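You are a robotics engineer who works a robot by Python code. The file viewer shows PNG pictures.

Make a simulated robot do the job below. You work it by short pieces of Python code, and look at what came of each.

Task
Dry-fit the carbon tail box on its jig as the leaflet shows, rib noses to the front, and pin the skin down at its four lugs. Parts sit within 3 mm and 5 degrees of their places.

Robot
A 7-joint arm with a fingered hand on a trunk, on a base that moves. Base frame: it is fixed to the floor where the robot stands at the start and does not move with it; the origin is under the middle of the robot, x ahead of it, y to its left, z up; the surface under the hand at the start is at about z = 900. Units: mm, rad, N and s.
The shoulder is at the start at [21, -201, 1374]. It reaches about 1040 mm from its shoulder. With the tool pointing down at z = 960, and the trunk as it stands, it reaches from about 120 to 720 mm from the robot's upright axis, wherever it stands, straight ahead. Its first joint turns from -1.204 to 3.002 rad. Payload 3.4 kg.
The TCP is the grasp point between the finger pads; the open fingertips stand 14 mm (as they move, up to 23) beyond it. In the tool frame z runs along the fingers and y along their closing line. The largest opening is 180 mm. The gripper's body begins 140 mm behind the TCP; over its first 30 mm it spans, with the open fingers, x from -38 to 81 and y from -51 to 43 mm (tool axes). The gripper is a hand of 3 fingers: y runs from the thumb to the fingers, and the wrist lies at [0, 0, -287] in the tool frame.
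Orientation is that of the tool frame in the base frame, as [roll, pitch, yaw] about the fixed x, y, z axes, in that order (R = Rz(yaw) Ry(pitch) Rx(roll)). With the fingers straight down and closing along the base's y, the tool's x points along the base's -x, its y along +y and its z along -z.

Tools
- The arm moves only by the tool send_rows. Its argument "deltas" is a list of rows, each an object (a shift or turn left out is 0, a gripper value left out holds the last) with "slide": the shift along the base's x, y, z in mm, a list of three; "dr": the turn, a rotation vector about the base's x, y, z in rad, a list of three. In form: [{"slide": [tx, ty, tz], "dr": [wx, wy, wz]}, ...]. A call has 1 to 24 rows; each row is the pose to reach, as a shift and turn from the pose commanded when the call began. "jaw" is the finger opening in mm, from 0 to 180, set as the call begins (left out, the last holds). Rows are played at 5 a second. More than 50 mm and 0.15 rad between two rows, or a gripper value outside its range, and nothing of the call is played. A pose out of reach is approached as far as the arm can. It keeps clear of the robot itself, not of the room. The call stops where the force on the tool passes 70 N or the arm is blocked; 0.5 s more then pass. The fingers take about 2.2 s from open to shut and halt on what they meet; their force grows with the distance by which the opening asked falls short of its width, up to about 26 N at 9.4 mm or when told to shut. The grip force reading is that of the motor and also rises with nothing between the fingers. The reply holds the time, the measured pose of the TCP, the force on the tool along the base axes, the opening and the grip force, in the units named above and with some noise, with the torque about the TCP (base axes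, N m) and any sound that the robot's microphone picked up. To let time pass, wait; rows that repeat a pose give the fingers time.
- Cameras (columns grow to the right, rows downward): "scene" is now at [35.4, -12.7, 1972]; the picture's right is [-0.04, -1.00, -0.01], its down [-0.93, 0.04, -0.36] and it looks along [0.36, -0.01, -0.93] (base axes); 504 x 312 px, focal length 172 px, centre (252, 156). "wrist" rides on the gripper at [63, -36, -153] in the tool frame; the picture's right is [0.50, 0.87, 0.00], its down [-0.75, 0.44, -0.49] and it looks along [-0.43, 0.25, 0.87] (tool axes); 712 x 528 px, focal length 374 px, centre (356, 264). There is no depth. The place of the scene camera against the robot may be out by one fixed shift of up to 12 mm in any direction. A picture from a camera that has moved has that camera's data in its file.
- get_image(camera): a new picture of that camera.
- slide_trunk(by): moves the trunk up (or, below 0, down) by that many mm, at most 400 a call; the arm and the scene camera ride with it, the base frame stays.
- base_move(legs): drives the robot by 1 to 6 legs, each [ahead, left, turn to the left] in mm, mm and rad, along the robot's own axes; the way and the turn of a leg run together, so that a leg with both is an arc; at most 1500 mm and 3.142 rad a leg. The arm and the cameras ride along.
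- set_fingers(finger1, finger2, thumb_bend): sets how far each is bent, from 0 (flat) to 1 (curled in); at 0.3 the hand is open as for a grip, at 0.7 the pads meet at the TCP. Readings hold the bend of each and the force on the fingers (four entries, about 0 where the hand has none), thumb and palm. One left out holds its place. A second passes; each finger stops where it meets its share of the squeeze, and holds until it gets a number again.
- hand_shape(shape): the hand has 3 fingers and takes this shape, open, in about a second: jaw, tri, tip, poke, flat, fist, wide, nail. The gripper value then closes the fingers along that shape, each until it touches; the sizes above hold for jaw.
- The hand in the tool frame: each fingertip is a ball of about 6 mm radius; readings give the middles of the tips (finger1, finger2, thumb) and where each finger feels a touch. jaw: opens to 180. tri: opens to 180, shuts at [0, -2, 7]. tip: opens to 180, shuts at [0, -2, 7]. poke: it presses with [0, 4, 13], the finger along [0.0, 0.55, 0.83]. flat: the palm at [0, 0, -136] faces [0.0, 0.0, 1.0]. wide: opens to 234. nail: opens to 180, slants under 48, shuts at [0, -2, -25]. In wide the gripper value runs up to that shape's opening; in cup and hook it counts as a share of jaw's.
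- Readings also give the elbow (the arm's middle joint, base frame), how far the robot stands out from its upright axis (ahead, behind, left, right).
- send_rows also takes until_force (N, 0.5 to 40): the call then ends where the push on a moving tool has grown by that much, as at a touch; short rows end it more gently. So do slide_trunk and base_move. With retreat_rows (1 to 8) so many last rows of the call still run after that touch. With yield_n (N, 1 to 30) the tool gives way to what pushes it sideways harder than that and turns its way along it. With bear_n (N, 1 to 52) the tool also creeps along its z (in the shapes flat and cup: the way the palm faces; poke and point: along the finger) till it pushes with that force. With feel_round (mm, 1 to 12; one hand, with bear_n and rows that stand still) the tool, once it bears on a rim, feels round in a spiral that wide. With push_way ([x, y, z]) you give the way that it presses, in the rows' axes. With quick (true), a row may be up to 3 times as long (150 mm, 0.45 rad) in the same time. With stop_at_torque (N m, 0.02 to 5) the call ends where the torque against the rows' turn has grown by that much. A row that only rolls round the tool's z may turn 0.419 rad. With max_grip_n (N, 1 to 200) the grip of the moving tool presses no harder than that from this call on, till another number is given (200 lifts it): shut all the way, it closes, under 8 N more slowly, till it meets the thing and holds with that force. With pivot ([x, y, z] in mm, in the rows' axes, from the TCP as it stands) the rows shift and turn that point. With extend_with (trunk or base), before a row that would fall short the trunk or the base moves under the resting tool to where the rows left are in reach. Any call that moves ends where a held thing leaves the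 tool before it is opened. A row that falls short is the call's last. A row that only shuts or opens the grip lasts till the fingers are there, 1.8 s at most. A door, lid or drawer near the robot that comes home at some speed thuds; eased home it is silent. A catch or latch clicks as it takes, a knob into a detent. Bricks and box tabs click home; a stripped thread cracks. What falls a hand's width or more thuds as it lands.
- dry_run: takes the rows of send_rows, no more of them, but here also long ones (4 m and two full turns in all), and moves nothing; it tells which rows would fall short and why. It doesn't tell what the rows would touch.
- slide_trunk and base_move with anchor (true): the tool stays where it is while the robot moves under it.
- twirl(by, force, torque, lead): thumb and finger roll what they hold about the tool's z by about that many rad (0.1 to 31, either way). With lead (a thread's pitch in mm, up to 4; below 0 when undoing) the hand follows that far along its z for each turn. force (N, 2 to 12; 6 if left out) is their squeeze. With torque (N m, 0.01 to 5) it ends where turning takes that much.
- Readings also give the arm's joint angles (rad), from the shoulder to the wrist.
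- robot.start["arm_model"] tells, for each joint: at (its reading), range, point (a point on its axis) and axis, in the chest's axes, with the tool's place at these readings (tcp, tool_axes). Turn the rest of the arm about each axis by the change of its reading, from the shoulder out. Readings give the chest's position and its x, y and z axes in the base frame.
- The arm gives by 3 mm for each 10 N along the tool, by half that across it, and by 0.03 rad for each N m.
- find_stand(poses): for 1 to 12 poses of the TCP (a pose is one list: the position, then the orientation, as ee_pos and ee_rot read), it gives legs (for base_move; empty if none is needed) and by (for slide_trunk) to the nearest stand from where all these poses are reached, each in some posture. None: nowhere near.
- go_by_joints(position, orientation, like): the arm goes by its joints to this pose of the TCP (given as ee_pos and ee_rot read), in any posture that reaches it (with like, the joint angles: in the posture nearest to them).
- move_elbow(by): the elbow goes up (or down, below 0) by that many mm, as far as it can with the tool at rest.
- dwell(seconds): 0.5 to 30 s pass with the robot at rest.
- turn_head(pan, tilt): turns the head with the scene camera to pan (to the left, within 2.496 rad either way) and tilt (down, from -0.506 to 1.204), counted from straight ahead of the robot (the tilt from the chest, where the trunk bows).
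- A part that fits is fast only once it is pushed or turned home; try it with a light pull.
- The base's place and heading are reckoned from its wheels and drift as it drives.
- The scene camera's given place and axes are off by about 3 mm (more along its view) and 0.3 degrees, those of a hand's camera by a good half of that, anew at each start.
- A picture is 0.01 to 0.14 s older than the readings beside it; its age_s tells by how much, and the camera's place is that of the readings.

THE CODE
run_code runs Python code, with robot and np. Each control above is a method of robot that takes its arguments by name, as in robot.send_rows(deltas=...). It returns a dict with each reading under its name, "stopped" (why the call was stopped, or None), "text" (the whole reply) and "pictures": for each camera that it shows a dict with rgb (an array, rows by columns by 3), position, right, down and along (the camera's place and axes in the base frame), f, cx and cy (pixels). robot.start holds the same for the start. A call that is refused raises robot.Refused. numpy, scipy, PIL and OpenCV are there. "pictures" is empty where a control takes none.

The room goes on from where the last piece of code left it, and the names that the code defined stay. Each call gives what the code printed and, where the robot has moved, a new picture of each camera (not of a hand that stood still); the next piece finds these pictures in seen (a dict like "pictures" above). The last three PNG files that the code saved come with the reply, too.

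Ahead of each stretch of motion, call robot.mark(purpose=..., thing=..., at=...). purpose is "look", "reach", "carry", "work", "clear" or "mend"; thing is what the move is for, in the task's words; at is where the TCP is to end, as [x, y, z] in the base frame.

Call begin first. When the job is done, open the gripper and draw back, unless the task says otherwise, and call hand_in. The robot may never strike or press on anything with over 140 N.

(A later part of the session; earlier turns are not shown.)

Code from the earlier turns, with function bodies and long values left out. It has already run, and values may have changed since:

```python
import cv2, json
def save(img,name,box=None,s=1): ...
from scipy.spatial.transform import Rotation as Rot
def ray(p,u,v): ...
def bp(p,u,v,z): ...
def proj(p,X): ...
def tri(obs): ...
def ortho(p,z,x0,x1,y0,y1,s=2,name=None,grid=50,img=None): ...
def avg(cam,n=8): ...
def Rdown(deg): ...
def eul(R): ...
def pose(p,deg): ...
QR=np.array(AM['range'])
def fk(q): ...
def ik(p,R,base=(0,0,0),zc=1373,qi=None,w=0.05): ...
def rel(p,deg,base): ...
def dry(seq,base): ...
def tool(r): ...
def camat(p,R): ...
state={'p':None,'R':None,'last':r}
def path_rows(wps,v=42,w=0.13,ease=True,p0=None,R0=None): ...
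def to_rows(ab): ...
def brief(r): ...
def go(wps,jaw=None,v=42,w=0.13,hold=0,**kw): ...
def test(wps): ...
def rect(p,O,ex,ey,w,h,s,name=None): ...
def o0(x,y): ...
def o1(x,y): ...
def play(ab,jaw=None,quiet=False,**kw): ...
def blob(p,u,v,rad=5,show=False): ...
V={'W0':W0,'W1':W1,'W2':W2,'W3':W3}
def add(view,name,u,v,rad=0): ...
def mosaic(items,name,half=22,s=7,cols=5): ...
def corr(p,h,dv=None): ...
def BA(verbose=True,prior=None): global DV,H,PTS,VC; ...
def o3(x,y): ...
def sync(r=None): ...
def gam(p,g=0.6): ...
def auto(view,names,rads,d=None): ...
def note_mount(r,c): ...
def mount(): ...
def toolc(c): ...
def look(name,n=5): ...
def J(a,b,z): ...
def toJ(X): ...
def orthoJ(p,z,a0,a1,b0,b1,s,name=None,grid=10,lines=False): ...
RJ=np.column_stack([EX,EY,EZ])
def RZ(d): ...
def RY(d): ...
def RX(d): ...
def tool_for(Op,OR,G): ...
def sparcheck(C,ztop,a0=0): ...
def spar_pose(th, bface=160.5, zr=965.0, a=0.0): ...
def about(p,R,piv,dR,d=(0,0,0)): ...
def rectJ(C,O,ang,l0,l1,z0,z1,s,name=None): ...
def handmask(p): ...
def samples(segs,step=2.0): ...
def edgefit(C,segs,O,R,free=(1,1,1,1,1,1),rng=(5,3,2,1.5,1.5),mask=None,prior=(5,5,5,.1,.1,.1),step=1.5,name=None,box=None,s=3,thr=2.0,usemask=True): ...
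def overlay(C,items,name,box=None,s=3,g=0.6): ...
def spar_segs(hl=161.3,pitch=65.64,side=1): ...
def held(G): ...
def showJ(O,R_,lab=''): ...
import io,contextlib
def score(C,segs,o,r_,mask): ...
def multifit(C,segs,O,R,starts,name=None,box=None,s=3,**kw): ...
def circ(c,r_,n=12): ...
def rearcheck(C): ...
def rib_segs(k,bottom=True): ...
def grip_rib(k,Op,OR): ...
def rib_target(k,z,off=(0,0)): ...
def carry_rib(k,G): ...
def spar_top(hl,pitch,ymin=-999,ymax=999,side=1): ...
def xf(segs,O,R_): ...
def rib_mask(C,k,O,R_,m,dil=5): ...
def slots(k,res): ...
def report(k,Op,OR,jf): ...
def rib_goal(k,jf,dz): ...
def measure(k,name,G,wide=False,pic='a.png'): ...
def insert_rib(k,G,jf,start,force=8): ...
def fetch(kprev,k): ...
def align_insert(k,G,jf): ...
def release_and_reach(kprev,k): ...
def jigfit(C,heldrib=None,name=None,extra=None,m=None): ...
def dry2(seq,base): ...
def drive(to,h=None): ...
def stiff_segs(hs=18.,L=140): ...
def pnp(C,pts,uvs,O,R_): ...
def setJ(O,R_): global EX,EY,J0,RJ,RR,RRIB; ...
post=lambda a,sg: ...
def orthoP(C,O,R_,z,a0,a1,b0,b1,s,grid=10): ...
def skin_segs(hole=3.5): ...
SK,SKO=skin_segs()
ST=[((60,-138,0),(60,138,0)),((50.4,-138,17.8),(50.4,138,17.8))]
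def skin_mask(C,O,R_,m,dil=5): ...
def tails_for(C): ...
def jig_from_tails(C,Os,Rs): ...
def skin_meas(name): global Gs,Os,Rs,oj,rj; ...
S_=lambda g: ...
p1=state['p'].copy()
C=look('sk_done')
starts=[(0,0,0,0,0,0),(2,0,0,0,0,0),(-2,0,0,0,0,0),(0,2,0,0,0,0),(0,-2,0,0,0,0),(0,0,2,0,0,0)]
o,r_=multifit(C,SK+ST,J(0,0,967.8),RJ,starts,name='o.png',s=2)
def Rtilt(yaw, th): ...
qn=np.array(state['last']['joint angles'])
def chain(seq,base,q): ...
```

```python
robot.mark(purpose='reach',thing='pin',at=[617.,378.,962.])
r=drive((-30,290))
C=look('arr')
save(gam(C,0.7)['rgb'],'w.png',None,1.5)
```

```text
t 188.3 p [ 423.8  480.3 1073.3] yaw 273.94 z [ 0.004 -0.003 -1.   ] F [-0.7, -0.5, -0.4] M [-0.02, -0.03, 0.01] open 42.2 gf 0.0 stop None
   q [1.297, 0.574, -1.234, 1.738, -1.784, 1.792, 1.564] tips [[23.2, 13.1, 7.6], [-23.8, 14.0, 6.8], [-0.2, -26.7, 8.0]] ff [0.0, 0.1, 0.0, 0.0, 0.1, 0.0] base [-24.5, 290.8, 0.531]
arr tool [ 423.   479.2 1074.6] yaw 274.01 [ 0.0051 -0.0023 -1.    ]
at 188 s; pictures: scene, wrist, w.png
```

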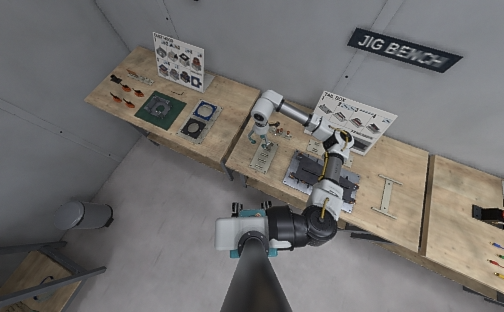

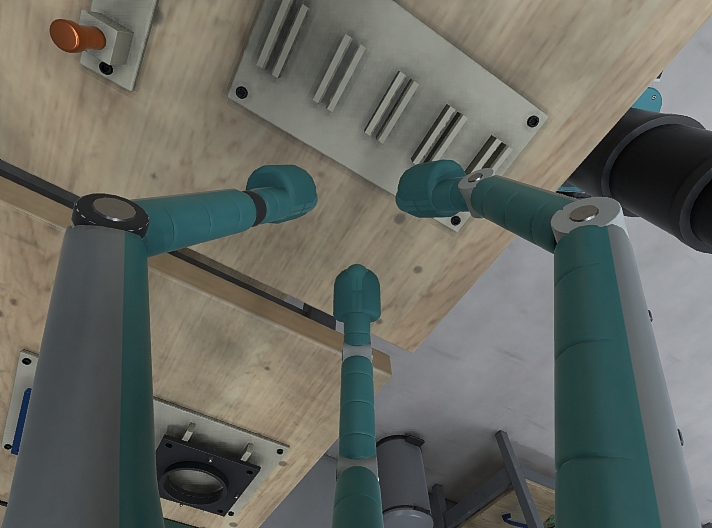

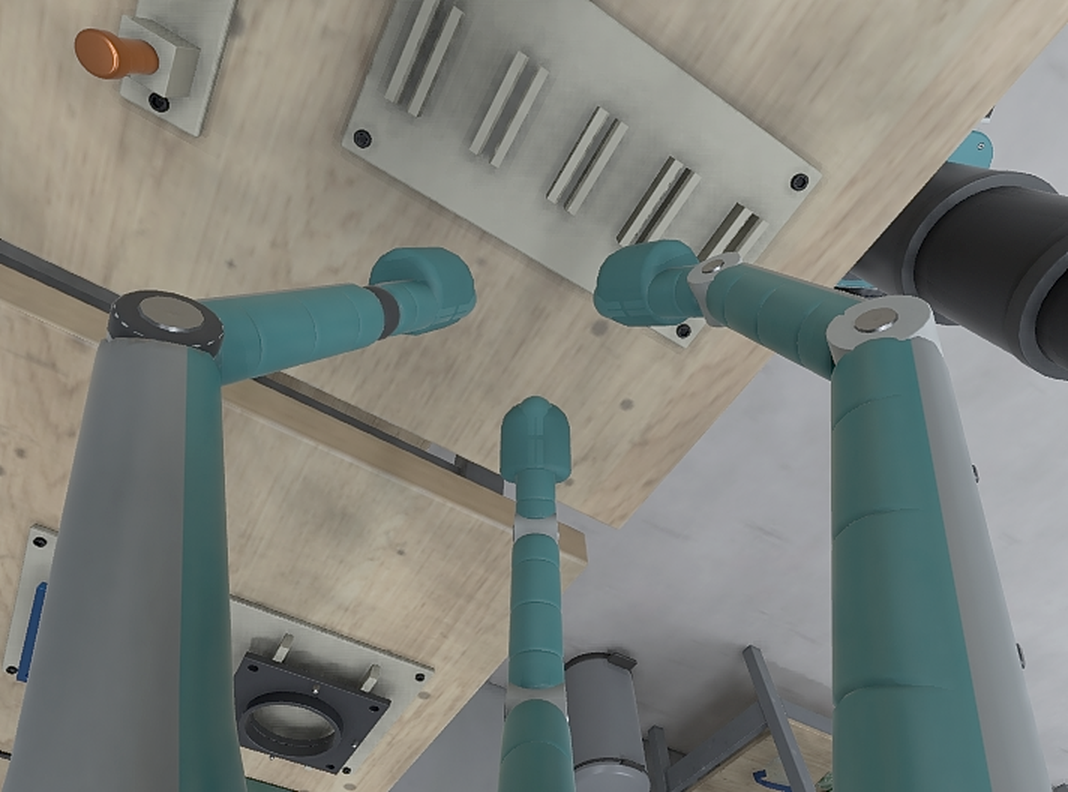

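```python
Ca=C
X=bp(C,64,35.3,969);print(X.round(1))
tgt=np.array([X[0],X[1],1003.])
robot.mark(purpose='reach',thing='pin',at=[float(X[0]),float(X[1]),962.])
r=go([(np.array([X[0]-40,X[1]-8,1040.]),Rdown(274)),(tgt,Rdown(274))],jaw=32,v=40)
C=look('p3h')
save(gam(C,0.8)['rgb'],'w.png',(206,60,506,360),4)
```

```text
[611.1 510.2 969. ]
t 190.1 p [ 611.2  509.3 1003.5] yaw 274.0 z [ 0.001 -0.003 -1.   ] F [-0.2, 0.5, 0.6] M [0.02, 0.01, 0.01] open 31.9 gf 0.1 stop None
   q [1.302, 0.456, -1.262, 1.045, -1.881, 1.607, 1.011] tips [[18.9, 10.7, 7.9], [-18.8, 10.8, 7.0], [0.0, -21.9, 6.9]] ff [0.0, 0.0, 0.1, 0.0, 0.0, 0.1] base [-24.3, 290.5, 0.531]
    ["joints allow a turn about the tool's z of: [2.094, -4.014]"]
p3h tool [ 609.5  508.9 1002.5] yaw 274.06 [-4.e-04 -3.e-03 -1.e+00]
at 190 s; pictures: scene, wrist, w.png
```

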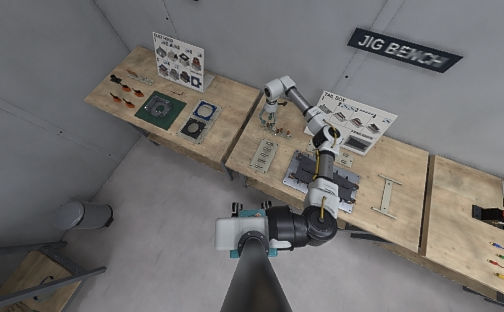

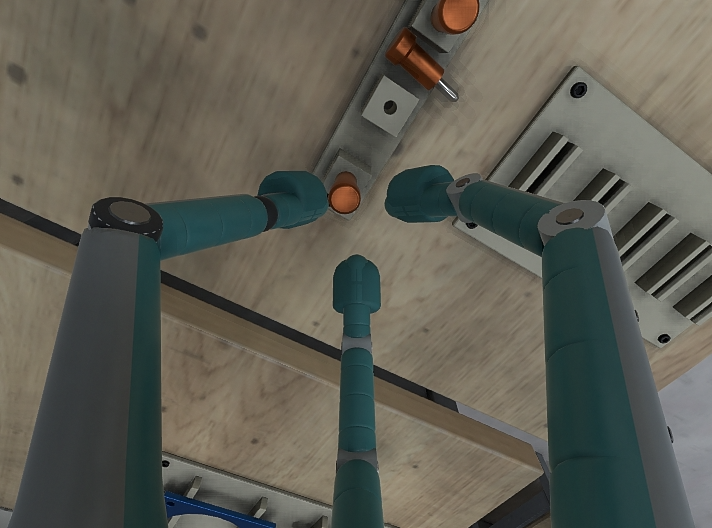

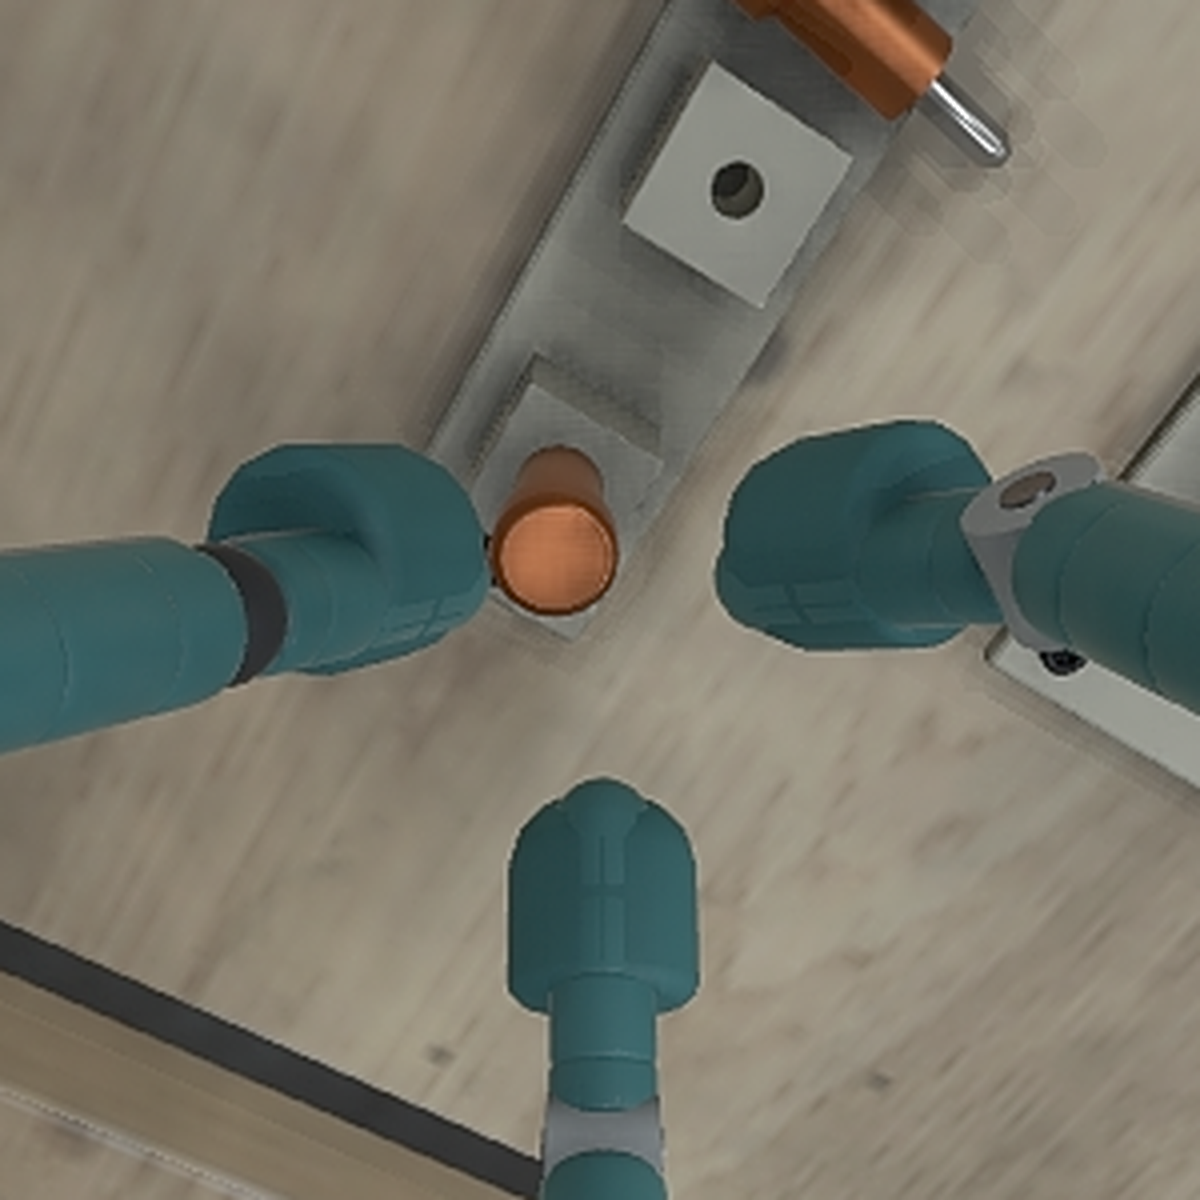

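```python
save(gam(Ca,0.8)['rgb'],'a.png',(30,0,170,100),8)
X,res=tri([(Ca,64,35.3),(C,344.75,199)]);print(X.round(1),res)
print('bp969',bp(C,344.75,199,969).round(1))
print('empty block hole',bp(C,206+737/4,60+189/4,934).round(1))
for u,v in [(715,62),(852,157),(762,306),(623,220)]: print(bp(C,206+u/4,60+v/4,934).round(1))
print(H)
```

```text
[616.1 512.5 960.2] [array([ 0.4, -1. ]), array([-0.6,  1.1])]
bp969 [617.7 509.1 969. ]
empty block hole [619.7 462.2 934. ]
[631.4 451.4 934. ]
[609.2 450.3 934. ]
[607.6 472.6 934. ]
[630.4 474.2 934. ]
[-9.69862058e-01  7.30293887e-01  2.41372083e+00 -1.07999680e-03
  1.11390899e-04 -2.97864703e-04]
at 190 s; pictures: a.png
```

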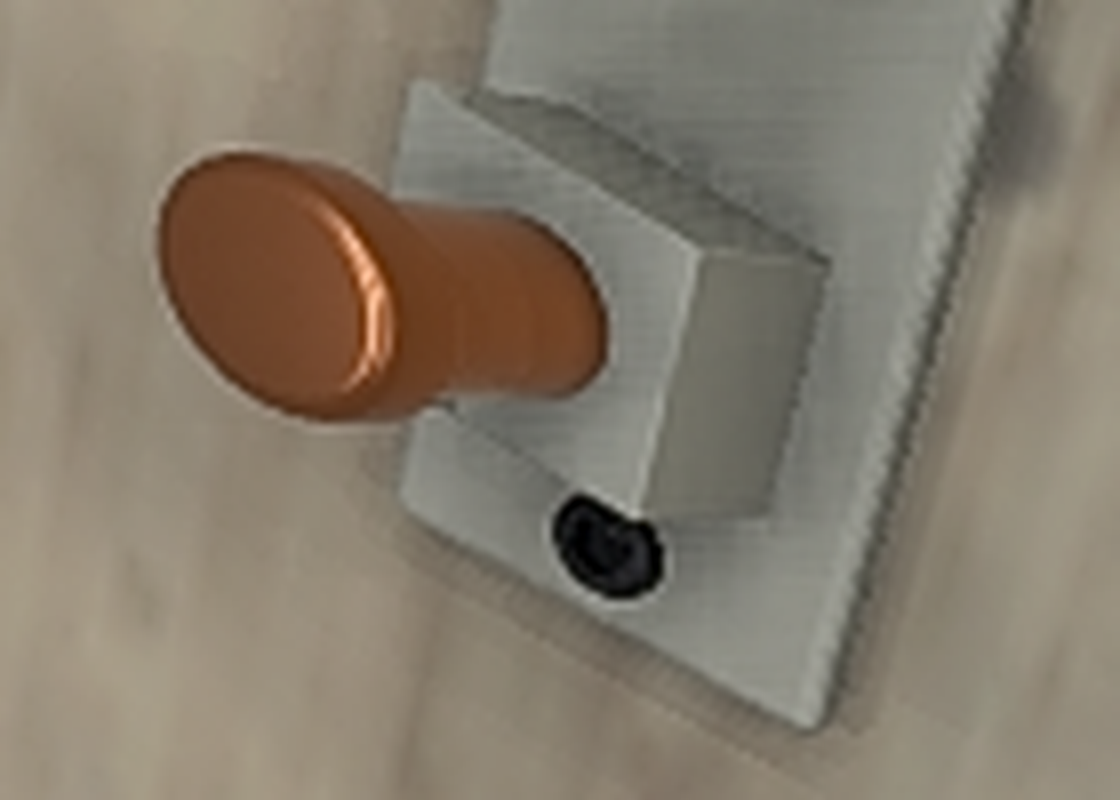

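```python
for nm,a,b in [('far-right top',(81.9,9.75),(339.75,156.25)),('near-right top',(117.5,31.25),(371.25,176.75)),('near-right foot',(30+830/8,262/8),(206+660/4,60+428/4)),('plate corner',(131.9,90.5),(349,219.5)),('rack screw',(362/1.5,139/1.5),(470.5,224)),('head',(30+272/8,285/8),(344.75,199))]:
    X,res=tri([(Ca,*a),(C,*b)]);print(nm,X.round(1),res)
save(gam(C,0.8)['rgb'],'w.png',(320,0,500,230),6)
```

```text
far-right top [627.7 501.6 929.3] [array([ 0.3, -1. ]), array([-0.5,  1. ])]
near-right top [605.  501.  928.5] [array([ 0.2, -0.5]), array([-0.3,  0.5])]
near-right foot [604.7 500.6 908. ] [array([ 0.3, -0.8]), array([-0.5,  0.9])]
plate corner [595.3 540.9 904.1] [array([ 0.2, -0.4]), array([-0.3,  0.5])]
rack screw [522.7 493.5 908.2] [array([ 0. , -0.1]), array([-0.1,  0.1])]
head [616.1 512.6 960.2] [array([ 0.5, -1.2]), array([-0.7,  1.2])]
at 190 s; pictures: w.png
```

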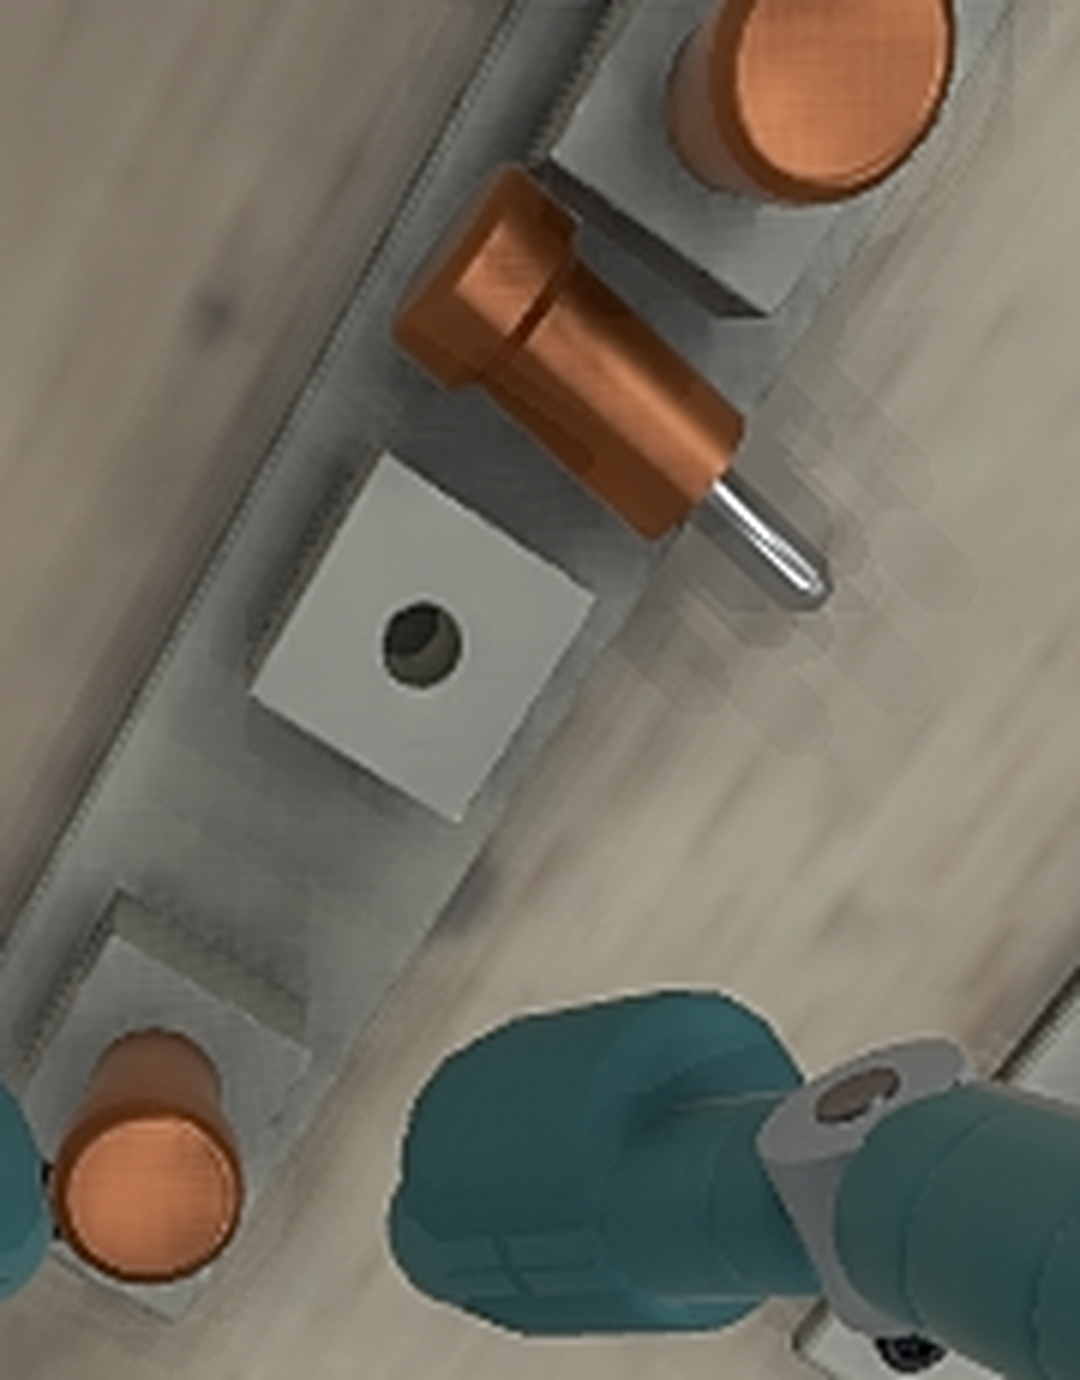

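```python
f6=lambda u,v:(320+u/6,v/6)
pts={'headend':(458,246),'h1':(520,162),'h2':(390,328),'h3':(582,224),'h4':(452,392),'s1':(747,420),'s2':(653,543),'tipend':(826,603),'t1':(728,472),'t2':(690,515),'t3':(830,577),'t4':(798,608)}
W={k:bp(C,*f6(*v),913) for k,v in pts.items()}
for k,v in W.items(): print(k,v.round(1))
d=W['tipend']-(W['h1']+W['h2'])/2;L=np.linalg.norm(d);d/=L;print('L',L,d)
for k,v in W.items(): 
    e=v-W['tipend'];print(k,round(-e@d,1),round(np.cross(d,e)[2],1))
```

```text
headend [634.4 434.  913. ]
h1 [633.7 425.6 913. ]
h2 [635.7 442.9 913. ]
h3 [626.  426.2 913. ]
h4 [627.7 443.8 913. ]
s1 [602.9 429.9 913. ]
s2 [603.5 443.2 913. ]
tipend [585.9 437.8 913. ]
t1 [601.5 434.4 913. ]
t2 [602.1 439.3 913. ]
t3 [587.1 435.8 913. ]
t4 [587.9 439.7 913. ]
L 48.925995913764375 [-0.99730334  0.07338968  0.        ]
headend 48.7 0.2
h1 48.6 8.7
h2 49.3 -8.7
h3 40.9 8.6
h4 41.2 -9.1
s1 17.6 6.6
s2 17.2 -6.7
tipend 0.0 -0.0
t1 15.8 2.3
t2 16.1 -2.7
t3 1.4 1.9
t4 1.8 -2.0
at 190 s; pictures: none, as the robot has not moved
```

```python
PARTS=[(-14.2,0,2.4),(0,24,6.6),(24,32,8.6)]
def pin_segs(C,O,R,parts=PARTS):
    c=R.T@(C['position']-O);segs=[]
    def hidden(X):
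        t=np.linspace(0.4,70,140)[:,None];dd=(c-X)/np.linalg.norm(c-X);Q=X+t*dd;rr=np.hypot(Q[:,0],Q[:,1])
        return any(((Q[:,2]>z0+.05)&(Q[:,2]<z1-.05)&(rr<r_-0.06)).any() for z0,z1,r_ in parts)
    rho=np.hypot(c[0],c[1]);ph=np.arctan2(c[1],c[0])
    for k,(z0,z1,r_) in enumerate(parts):
        if rho>r_*1.2:
            for s in (1,-1):
                a=ph+s*np.arccos(r_/rho);zz=np.linspace(z0,z1,int((z1-z0)/1.5)+1)
                for i in range(len(zz)-1): segs.append(((r_*np.cos(a),r_*np.sin(a),zz[i]),(r_*np.cos(a),r_*np.sin(a),zz[i+1])))
        for z,sgn in ((z0,-1),(z1,1)):
            if k==0 or (k==1 and sgn==1): continue
            rr=r_-0.35 if k==2 else r_; zz=z-sgn*0.35 if k==2 else z
            for a_,b_ in circ((0,0,zz),rr,36):
                m=(np.array(a_)+b_)/2;side=(np.array([m[0],m[1],0])@(c-m))>0;face=sgn*(c[2]-z)>0
                if side!=face: segs.append((a_,b_))
    # round end of the tip
    ce=np.array([0,0,-14.2]);n=(c-ce)/np.linalg.norm(c-ce);u=np.cross(n,[0,0,1.]);u/=np.linalg.norm(u);w=np.cross(n,u);w*=-np.sign(w[2])
    aa=np.linspace(0,np.pi,7);Q=[ce+2.4*(np.cos(a)*u+np.sin(a)*w) for a in aa];segs+=[(tuple(Q[i]),tuple(Q[i+1])) for i in range(6)]
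    out=[]
    for a_,b_ in segs:
        m=(np.array(a_)+b_)/2;m2=m.copy();rr=np.hypot(m[0],m[1]);m2[:2]*=(rr+0.45)/max(rr,1e-6)
        if not hidden(m2): out.append((a_,b_))
    return out
def tealmask(C,d=5):
    im=cv2.GaussianBlur(C['rgb'],(0,0),0.8).astype(float)
    teal=((im[...,1]>im[...,0]*1.3+3)&(im[...,1]>im[...,2]*0.85)).astype(np.uint8)
    return cv2.dilate(cv2.morphologyEx(teal,cv2.MORPH_OPEN,np.ones((3,3))),np.ones((d,d)))>0
def pinfit(C,O,R,free=(1,1,0,0,0,0),tip=True,name=None,s=8,half=50,prior=(5,5,5,.1,.1,.1),its=2,rng=(4,2.5,1.5,1.2)):
    O=np.array(O,float);m=tealmask(C)
    for it in range(its):
        sg=[q for q in pin_segs(C,O,R) if tip or q[0][2]>=0]
        with contextlib.redirect_stdout(io.StringIO()) as b:
            O,R=edgefit(C,sg,O,R,free=free,mask=m,prior=prior,rng=rng if it==0 else (1.5,1.2),step=1.0)
    print(b.getvalue(),end='')
    if name:
        u,v=proj(C,O+R[:,2]*8).round().astype(int);box=(max(u-half,0),max(v-half,0),min(u+half,712),min(v+half,528))
        overlay(C,[(sg,O,R)],name,box,s,g=0.8)
    return O,R
def axisR(z):
    z=np.array(z,float);z/=np.linalg.norm(z);x=np.cross([0,1.,0],z) if abs(z[1])<0.9 else np.cross(z,[0,0,1.]);x/=np.linalg.norm(x);return np.column_stack([x,np.cross(z,x),z])
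O3,R3=pinfit(C,bp(C,344.75,199,960.2)-[0,0,32],np.eye(3),tip=False,name='a.png',half=35,s=10);print(O3.round(1))
Oa,_=pinfit(Ca,O3,np.eye(3),tip=False,name='b.png',half=40,s=10);print(Oa.round(1))
OL,RL=pinfit(C,W['tipend']-d*16.6,axisR(-d),free=(0,1,1,1,0,0),name='c.png',half=60);print(OL.round(1),RL[:,2].round(3))
```

```text
fit n 70 med 0.28 d [ 0. -0.  0.] [0. 0. 0.] sd [0.067 0.075]
[615.7 512.2 928.2]
  fit n 84 med 0.32 d [0. 0. 0.] [0. 0. 0.] sd [0.075 0.061]
[616.1 513.7 928.2]
  fit n 96 med 0.33 d [0. 0. 0.] [-0.01  0.    0.  ] sd [0.058 0.087 0.003]
[603.3 437.1 913. ] [ 0.996 -0.089  0.   ]
at 190 s; pictures: a.png, b.png, c.png
```

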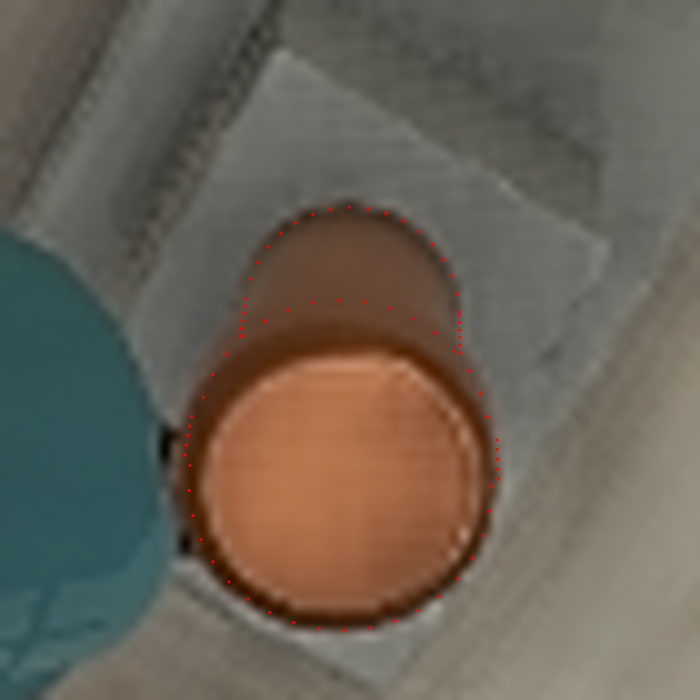

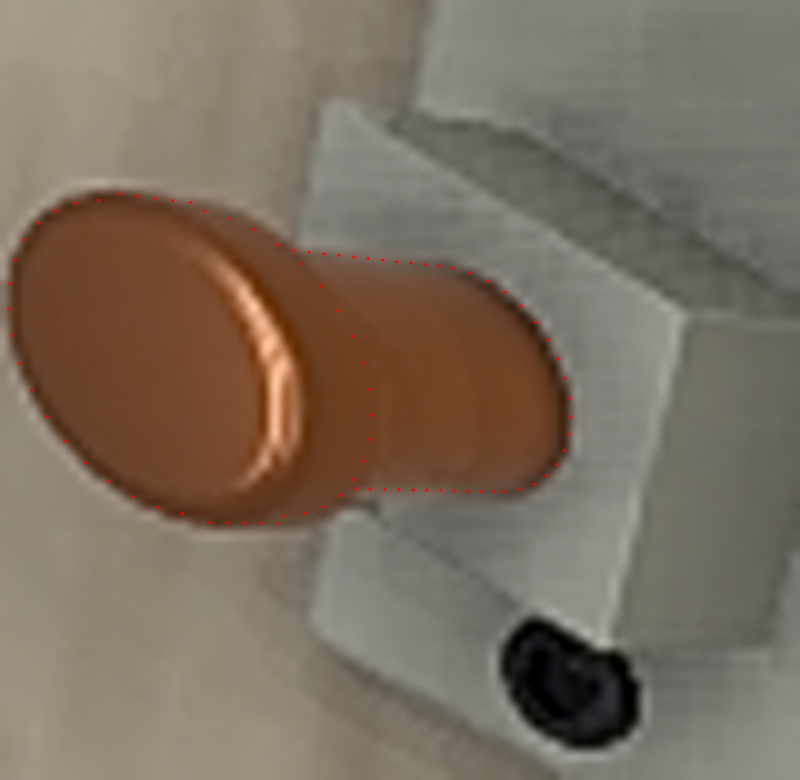

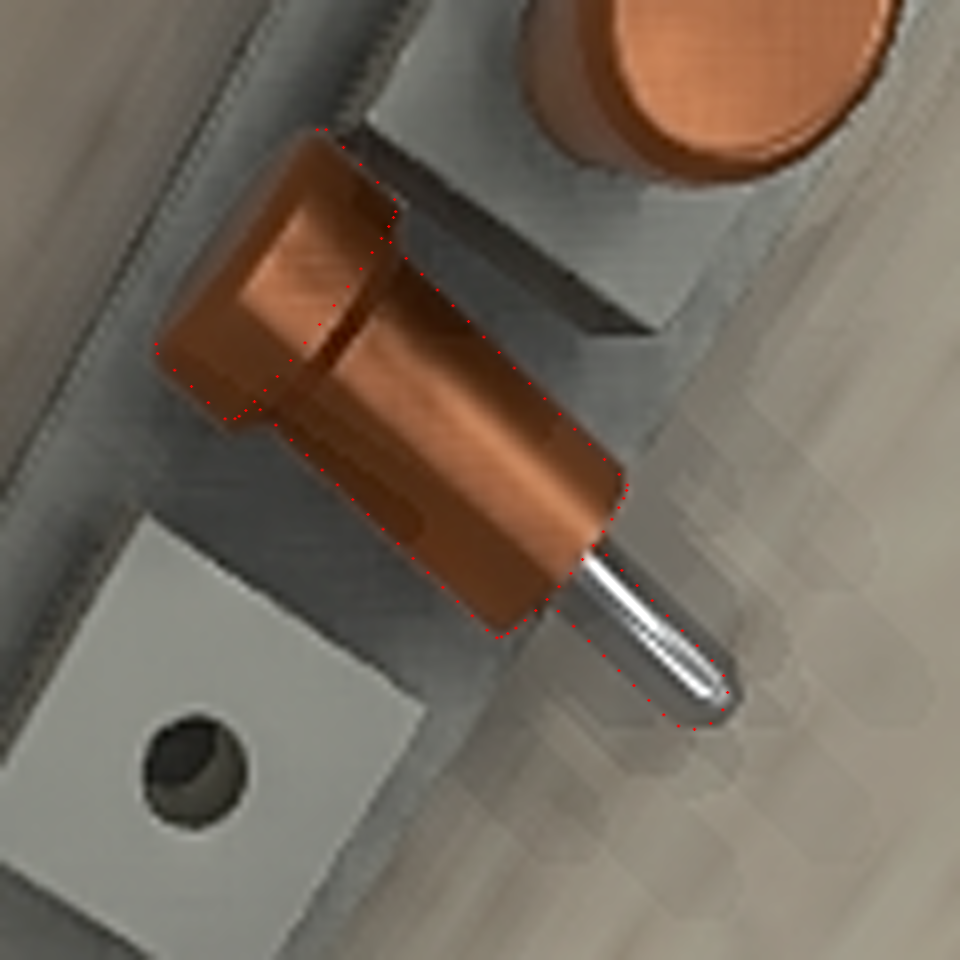

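```python
PARTS[:]=[(-14.2,0,2.5),(0,23.3,6.6),(23.3,32,8.6)]
g=O3+[0,0,34.3]
robot.mark(purpose='reach',thing='pin',at=[float(x) for x in g])
r=go([(g+[0,0,22],Rdown(274)),(g,Rdown(274))],v=16,hold=1)
C=look('p3g')
Op,Rp=pinfit(C,O3,np.eye(3),tip=False,name='a.png',half=70,s=7);print(Op.round(1),'in tool',(state['R'].T@(Op+[0,0,27.5]-state['p'])).round(1))
print(tri([(V and corr(V['p3h'],H),*proj(corr(V['p3h'],H),O3)),(C,*proj(C,Op))]))
```

```text
t 191.5 p [617.4 512.7 962.7] yaw 274.11 z [ 0.003 -0.003 -1.   ] F [0.7, -0.6, -0.6] M [-0.02, -0.01, 0.0] open 31.9 gf 0.1 stop None
   q [1.26, 0.428, -1.276, 0.972, -1.902, 1.541, 0.97] tips [[18.9, 10.7, 7.9], [-18.8, 10.8, 7.0], [0.0, -21.9, 6.9]] ff [0.1, 0.0, 0.0, 0.1, 0.1, 0.0] base [-24.4, 290.6, 0.531]
    ["joints allow a turn about the tool's z of: [2.094, -3.84]"]
p3g tool [617.4 512.5 963.7] yaw 274.02 [ 7.e-04 -3.e-03 -1.e+00]
  fit n 68 med 0.42 d [0.02 0.   0.  ] [0. 0. 0.] sd [0.089 0.081]
[616.3 513.  928.2] in tool [-0.6  1.1  8. ]
(array([615.68342863, 513.11037979, 926.56018152]), [array([-0.7,  0.4]), array([ 0.8, -0.4])])
at 192 s; pictures: scene, wrist, a.png
```

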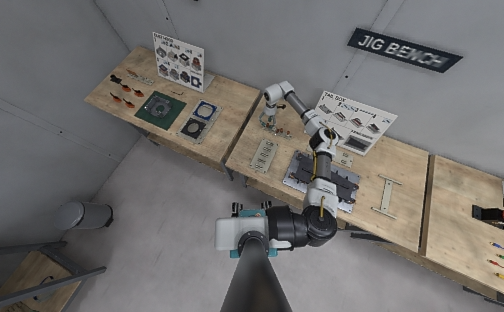

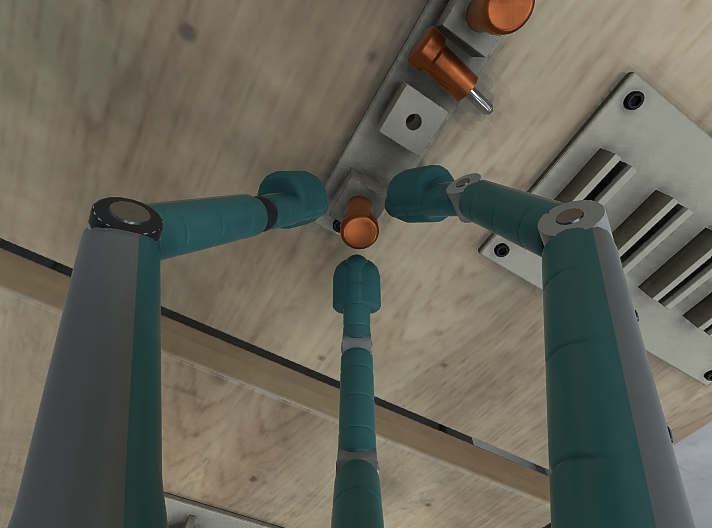

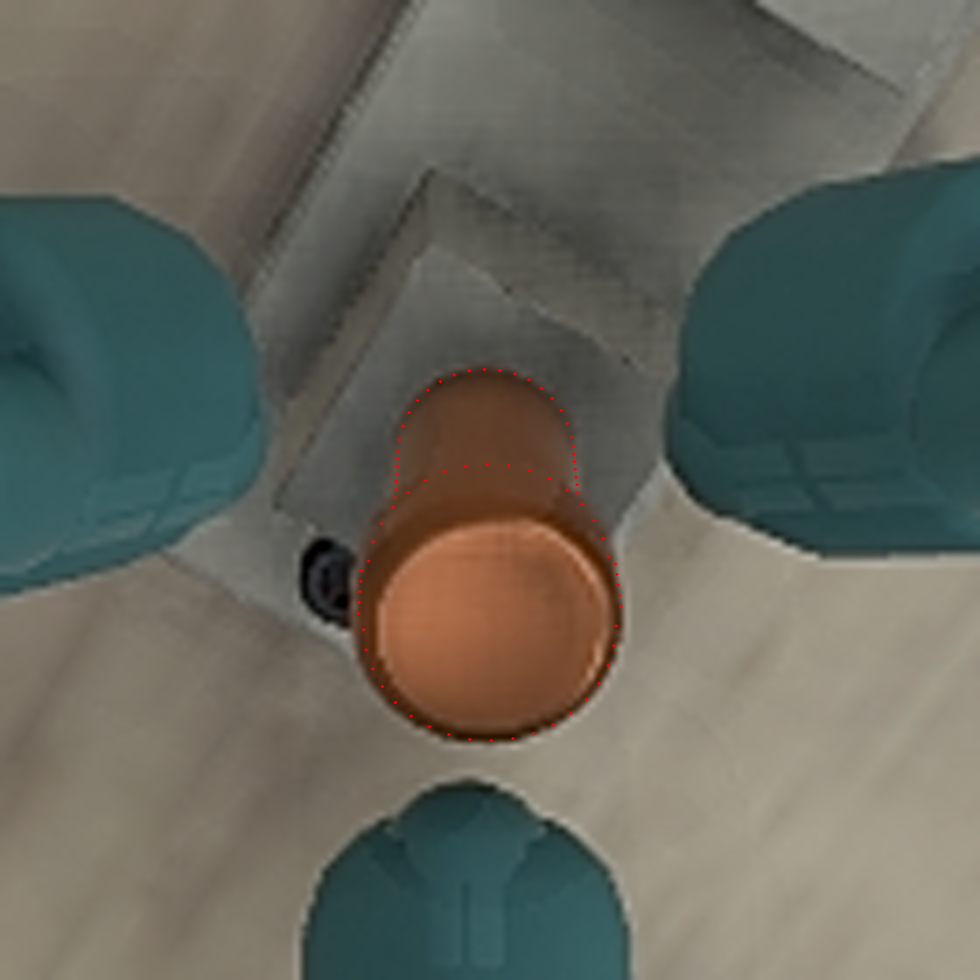

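```python
g=Op+[0,0,34.3]
r=play([(g,Rdown(274))]*4,jaw=11)
C=look('p3c')
Oq,Rq=pinfit(C,Op,np.eye(3),tip=False,name='a.png',half=70,s=7);print(Oq.round(1),'in tool',(state['R'].T@(Oq+[0,0,27.5]-state['p'])).round(1))
```

```text
t 192.9 p [615.8 512.7 961.9] yaw 274.06 z [-0.003  0.004 -1.   ] F [0.4, 1.0, 0.2] M [-0.01, 0.03, 0.02] open 16.5 gf 16.3 stop None
   q [1.255, 0.429, -1.272, 0.974, -1.897, 1.536, 0.967] tips [[11.2, 6.4, 6.2], [-10.4, 5.3, 5.8], [0.6, -11.1, 6.3]] ff [15.6, 15.3, 0.0, 0.0, 15.2, 0.1] base [-24.4, 290.5, 0.531]
    ['mean force: [0.14, -0.18, -0.08]', 'touch: [[8.4, 4.6, 6.7], [-7.3, 5.7, 7.4], [-0.2, -7.6, 6.4]]', "joints allow a turn about the tool's z of: [2.094, -3.84]"]
p3c tool [616.1 512.9 961.1] yaw 274.02 [-0.0045  0.0052 -1.    ]
  fit n 27 med 0.2 d [0. 0. 0.] [0. 0. 0.] sd [0.09  0.079]
[616.5 511.9 928.2] in tool [ 1.  -0.4  5.4]
at 193 s; pictures: scene, wrist, a.png
```

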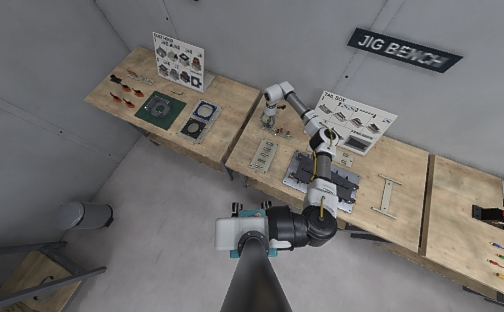

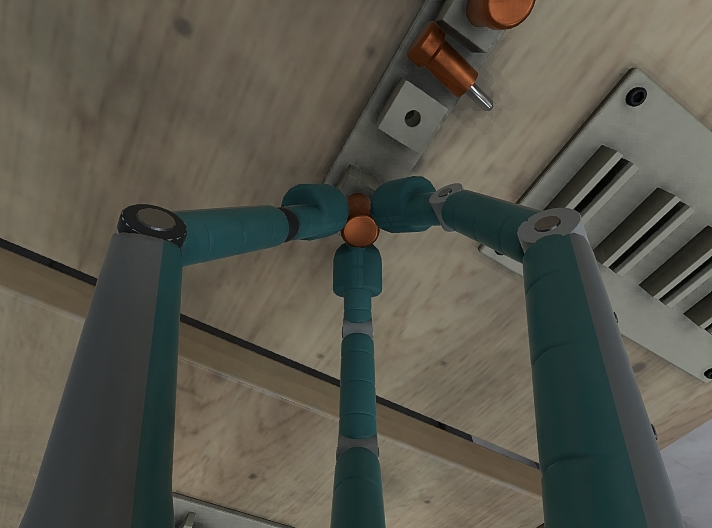

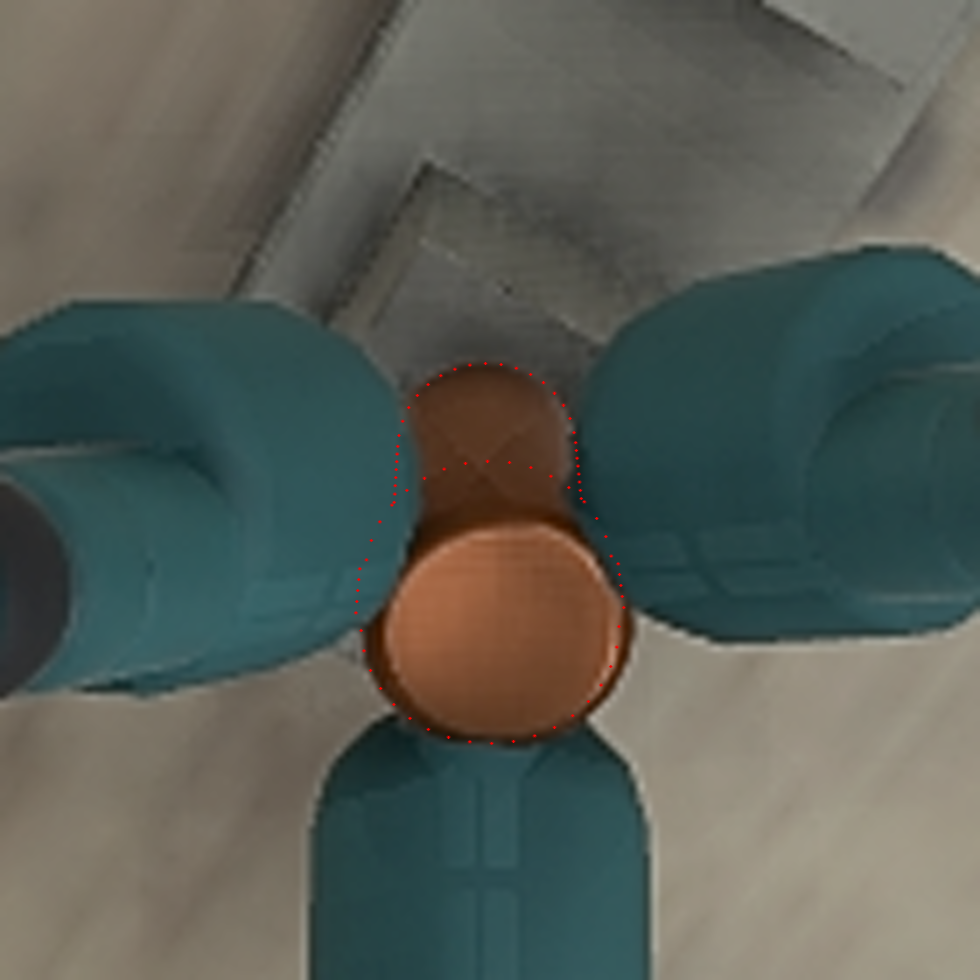

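```python
p0=state['p'].copy()
# drift guess from the pin row
hov=np.array([503.,231.,1040.])
robot.mark(purpose='carry',thing='pin',at=[503.,231.,1002.])
r=play([(p0+[0,0,z],Rdown(274)) for z in (4,11,20,34)])
if r['opening']>12 and not r['stopped']:
    r=go([(p0+[-12,-20,72],Rdown(274)),(hov+[12,35,6],Rdown(274)),(hov,Rdown(274))],v=44)
C=look('fl1')
save(gam(C,0.7)['rgb'],'w.png',(256,80,456,280),5)
```

```text
t 194.3 p [616.2 513.8 995.5] yaw 274.06 z [ 0.006  0.001 -1.   ] F [0.6, 0.1, 0.2] M [-0.01, 0.01, -0.04] open 16.1 gf 14.5 stop None
   q [1.299, 0.44, -1.267, 1.009, -1.888, 1.585, 0.991] tips [[11.2, 6.4, 6.2], [-10.4, 5.3, 5.8], [0.6, -11.1, 6.3]] ff [13.6, 12.7, 0.0, 0.0, 12.8, 0.1] base [-24.4, 290.6, 0.531]
    ['touch: [[7.7, 5.0, 6.7], [-6.7, 5.2, 6.7], [0.0, -8.2, 5.3]]', "joints allow a turn about the tool's z of: [2.094, -4.014]"]
t 196.7 p [ 501.6  230.1 1040.6] yaw 274.0 z [ 0.003  0.004 -1.   ] F [1.0, -0.8, -0.9] M [0.03, 0.03, 0.01] open 16.0 gf 14.9 stop None
   q [1.138, 1.25, -1.176, 1.944, -1.71, 1.599, 1.127] tips [[11.2, 6.4, 6.2], [-10.4, 5.3, 5.8], [0.6, -11.1, 6.3]] ff [13.8, 13.1, 0.1, 0.0, 11.7, 0.0] base [-24.4, 290.5, 0.531]
    ['touch: [[8.2, 4.8, 7.0], [-6.3, 5.2, 6.8], [-0.1, -7.6, 6.1]]', "joints allow a turn about the tool's z of: [1.92, -4.014]"]
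fl1 tool [ 501.2  231.9 1040.7] yaw 274.07 [ 0.004   0.0029 -1.    ]
at 197 s; pictures: scene, wrist, w.png
```

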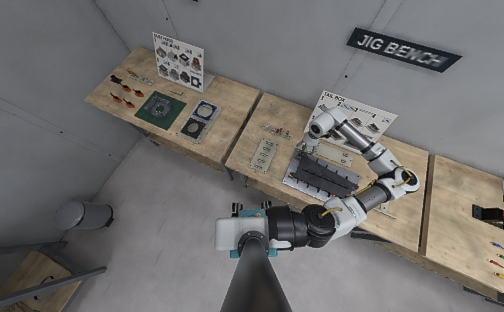

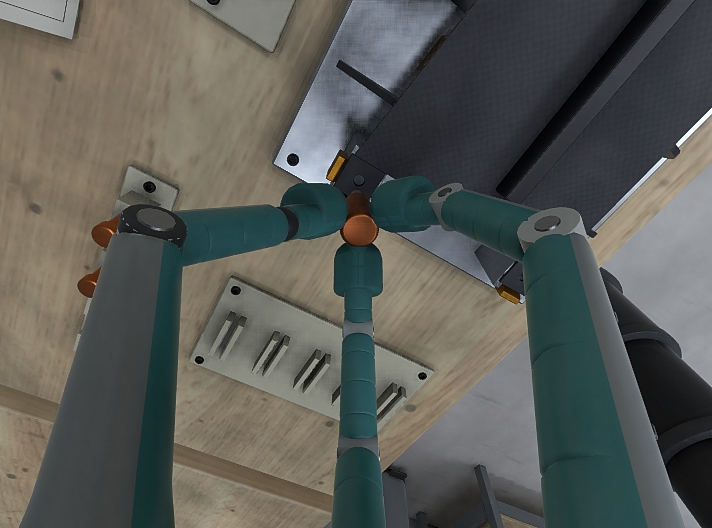

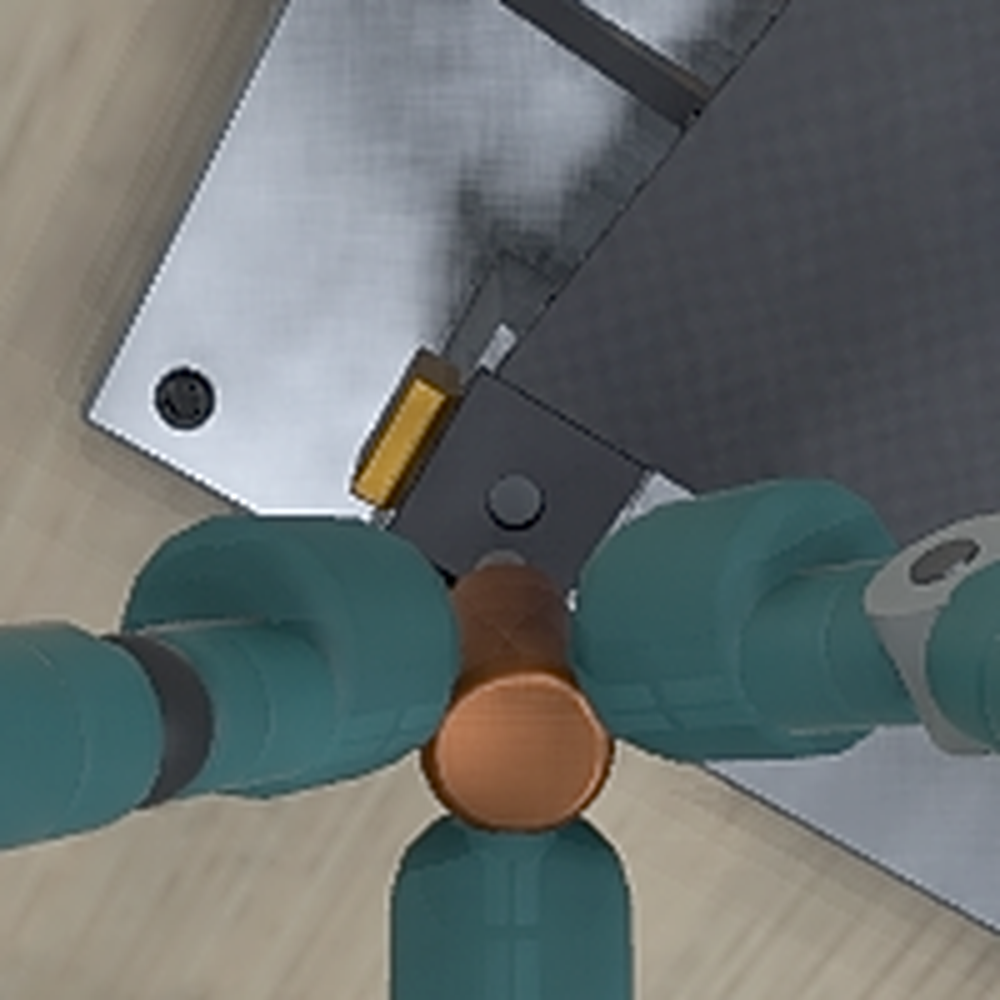

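```python
Hh=bp(C,359,180.2,967.8);print(Hh.round(1))
best=None
Og=Hh-RJ@np.array([135.1,178.4,0])
st=[(0,0,0,0,0,a) for a in (-1.5,-1,-0.5,0,0.5,1,1.5)]
st=[]
for a in (-1.5,-1,-0.5,0,0.5,1,1.5):
    dd=np.array([135.1,178.4,0])-RZ(a)@np.array([135.1,178.4,0]);st.append((dd[0],dd[1],0,0,0,a))
o,r_=multifit(C,SK+ST,Og,RJ,st,name='o.png',s=2,free=(1,1,1,0,0,1))
print(o.round(1),np.degrees(np.arctan2(r_[1,0],r_[0,0])).round(2),'FL',(o+r_@[135.1,178.4,0]).round(1))
O0=state['p']+state['R']@np.array([0.6,0,33.5])
Oq,Rq=pinfit(C,O0,np.eye(3),free=(1,1,1,1,1,0),prior=(3,3,1,.1,.1,.1),name='a.png',half=40,s=12,its=3)
print('shoulder',Oq.round(1),'axis',Rq[:,2].round(3),'tip',(Oq-16.7*Rq[:,2]).round(1),'head in tool',(state['R'].T@(Oq+27.5*Rq[:,2]-state['p'])).round(1))
```

```text
[502.3 229.8 967.8]
scores [np.float64(11.9), np.float64(11.9), np.float64(11.9), np.float64(11.8), np.float64(11.8), np.float64(11.6)]   fit n 291 med 0.1 d [-2.94  4.78 -0.65] [ 0.    0.   -0.84] sd [0.09  0.408 0.119 0.001]
[377.5  46.4 967.2] 3.42 FL [501.7 232.6 967.2]
  fit n 28 med 0.17 d [ 0.03 -0.03  0.13] [0.04 0.02 0.  ] sd [0.248 0.239 0.838 0.008 0.007]
shoulder [ 504.   229.1 1015.3] axis [-0.011 -0.046  0.999] tip [504.2 229.9 998.6] head in tool [ 4.2 -2.2 -2. ]
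at 197 s; pictures: o.png, a.png
```

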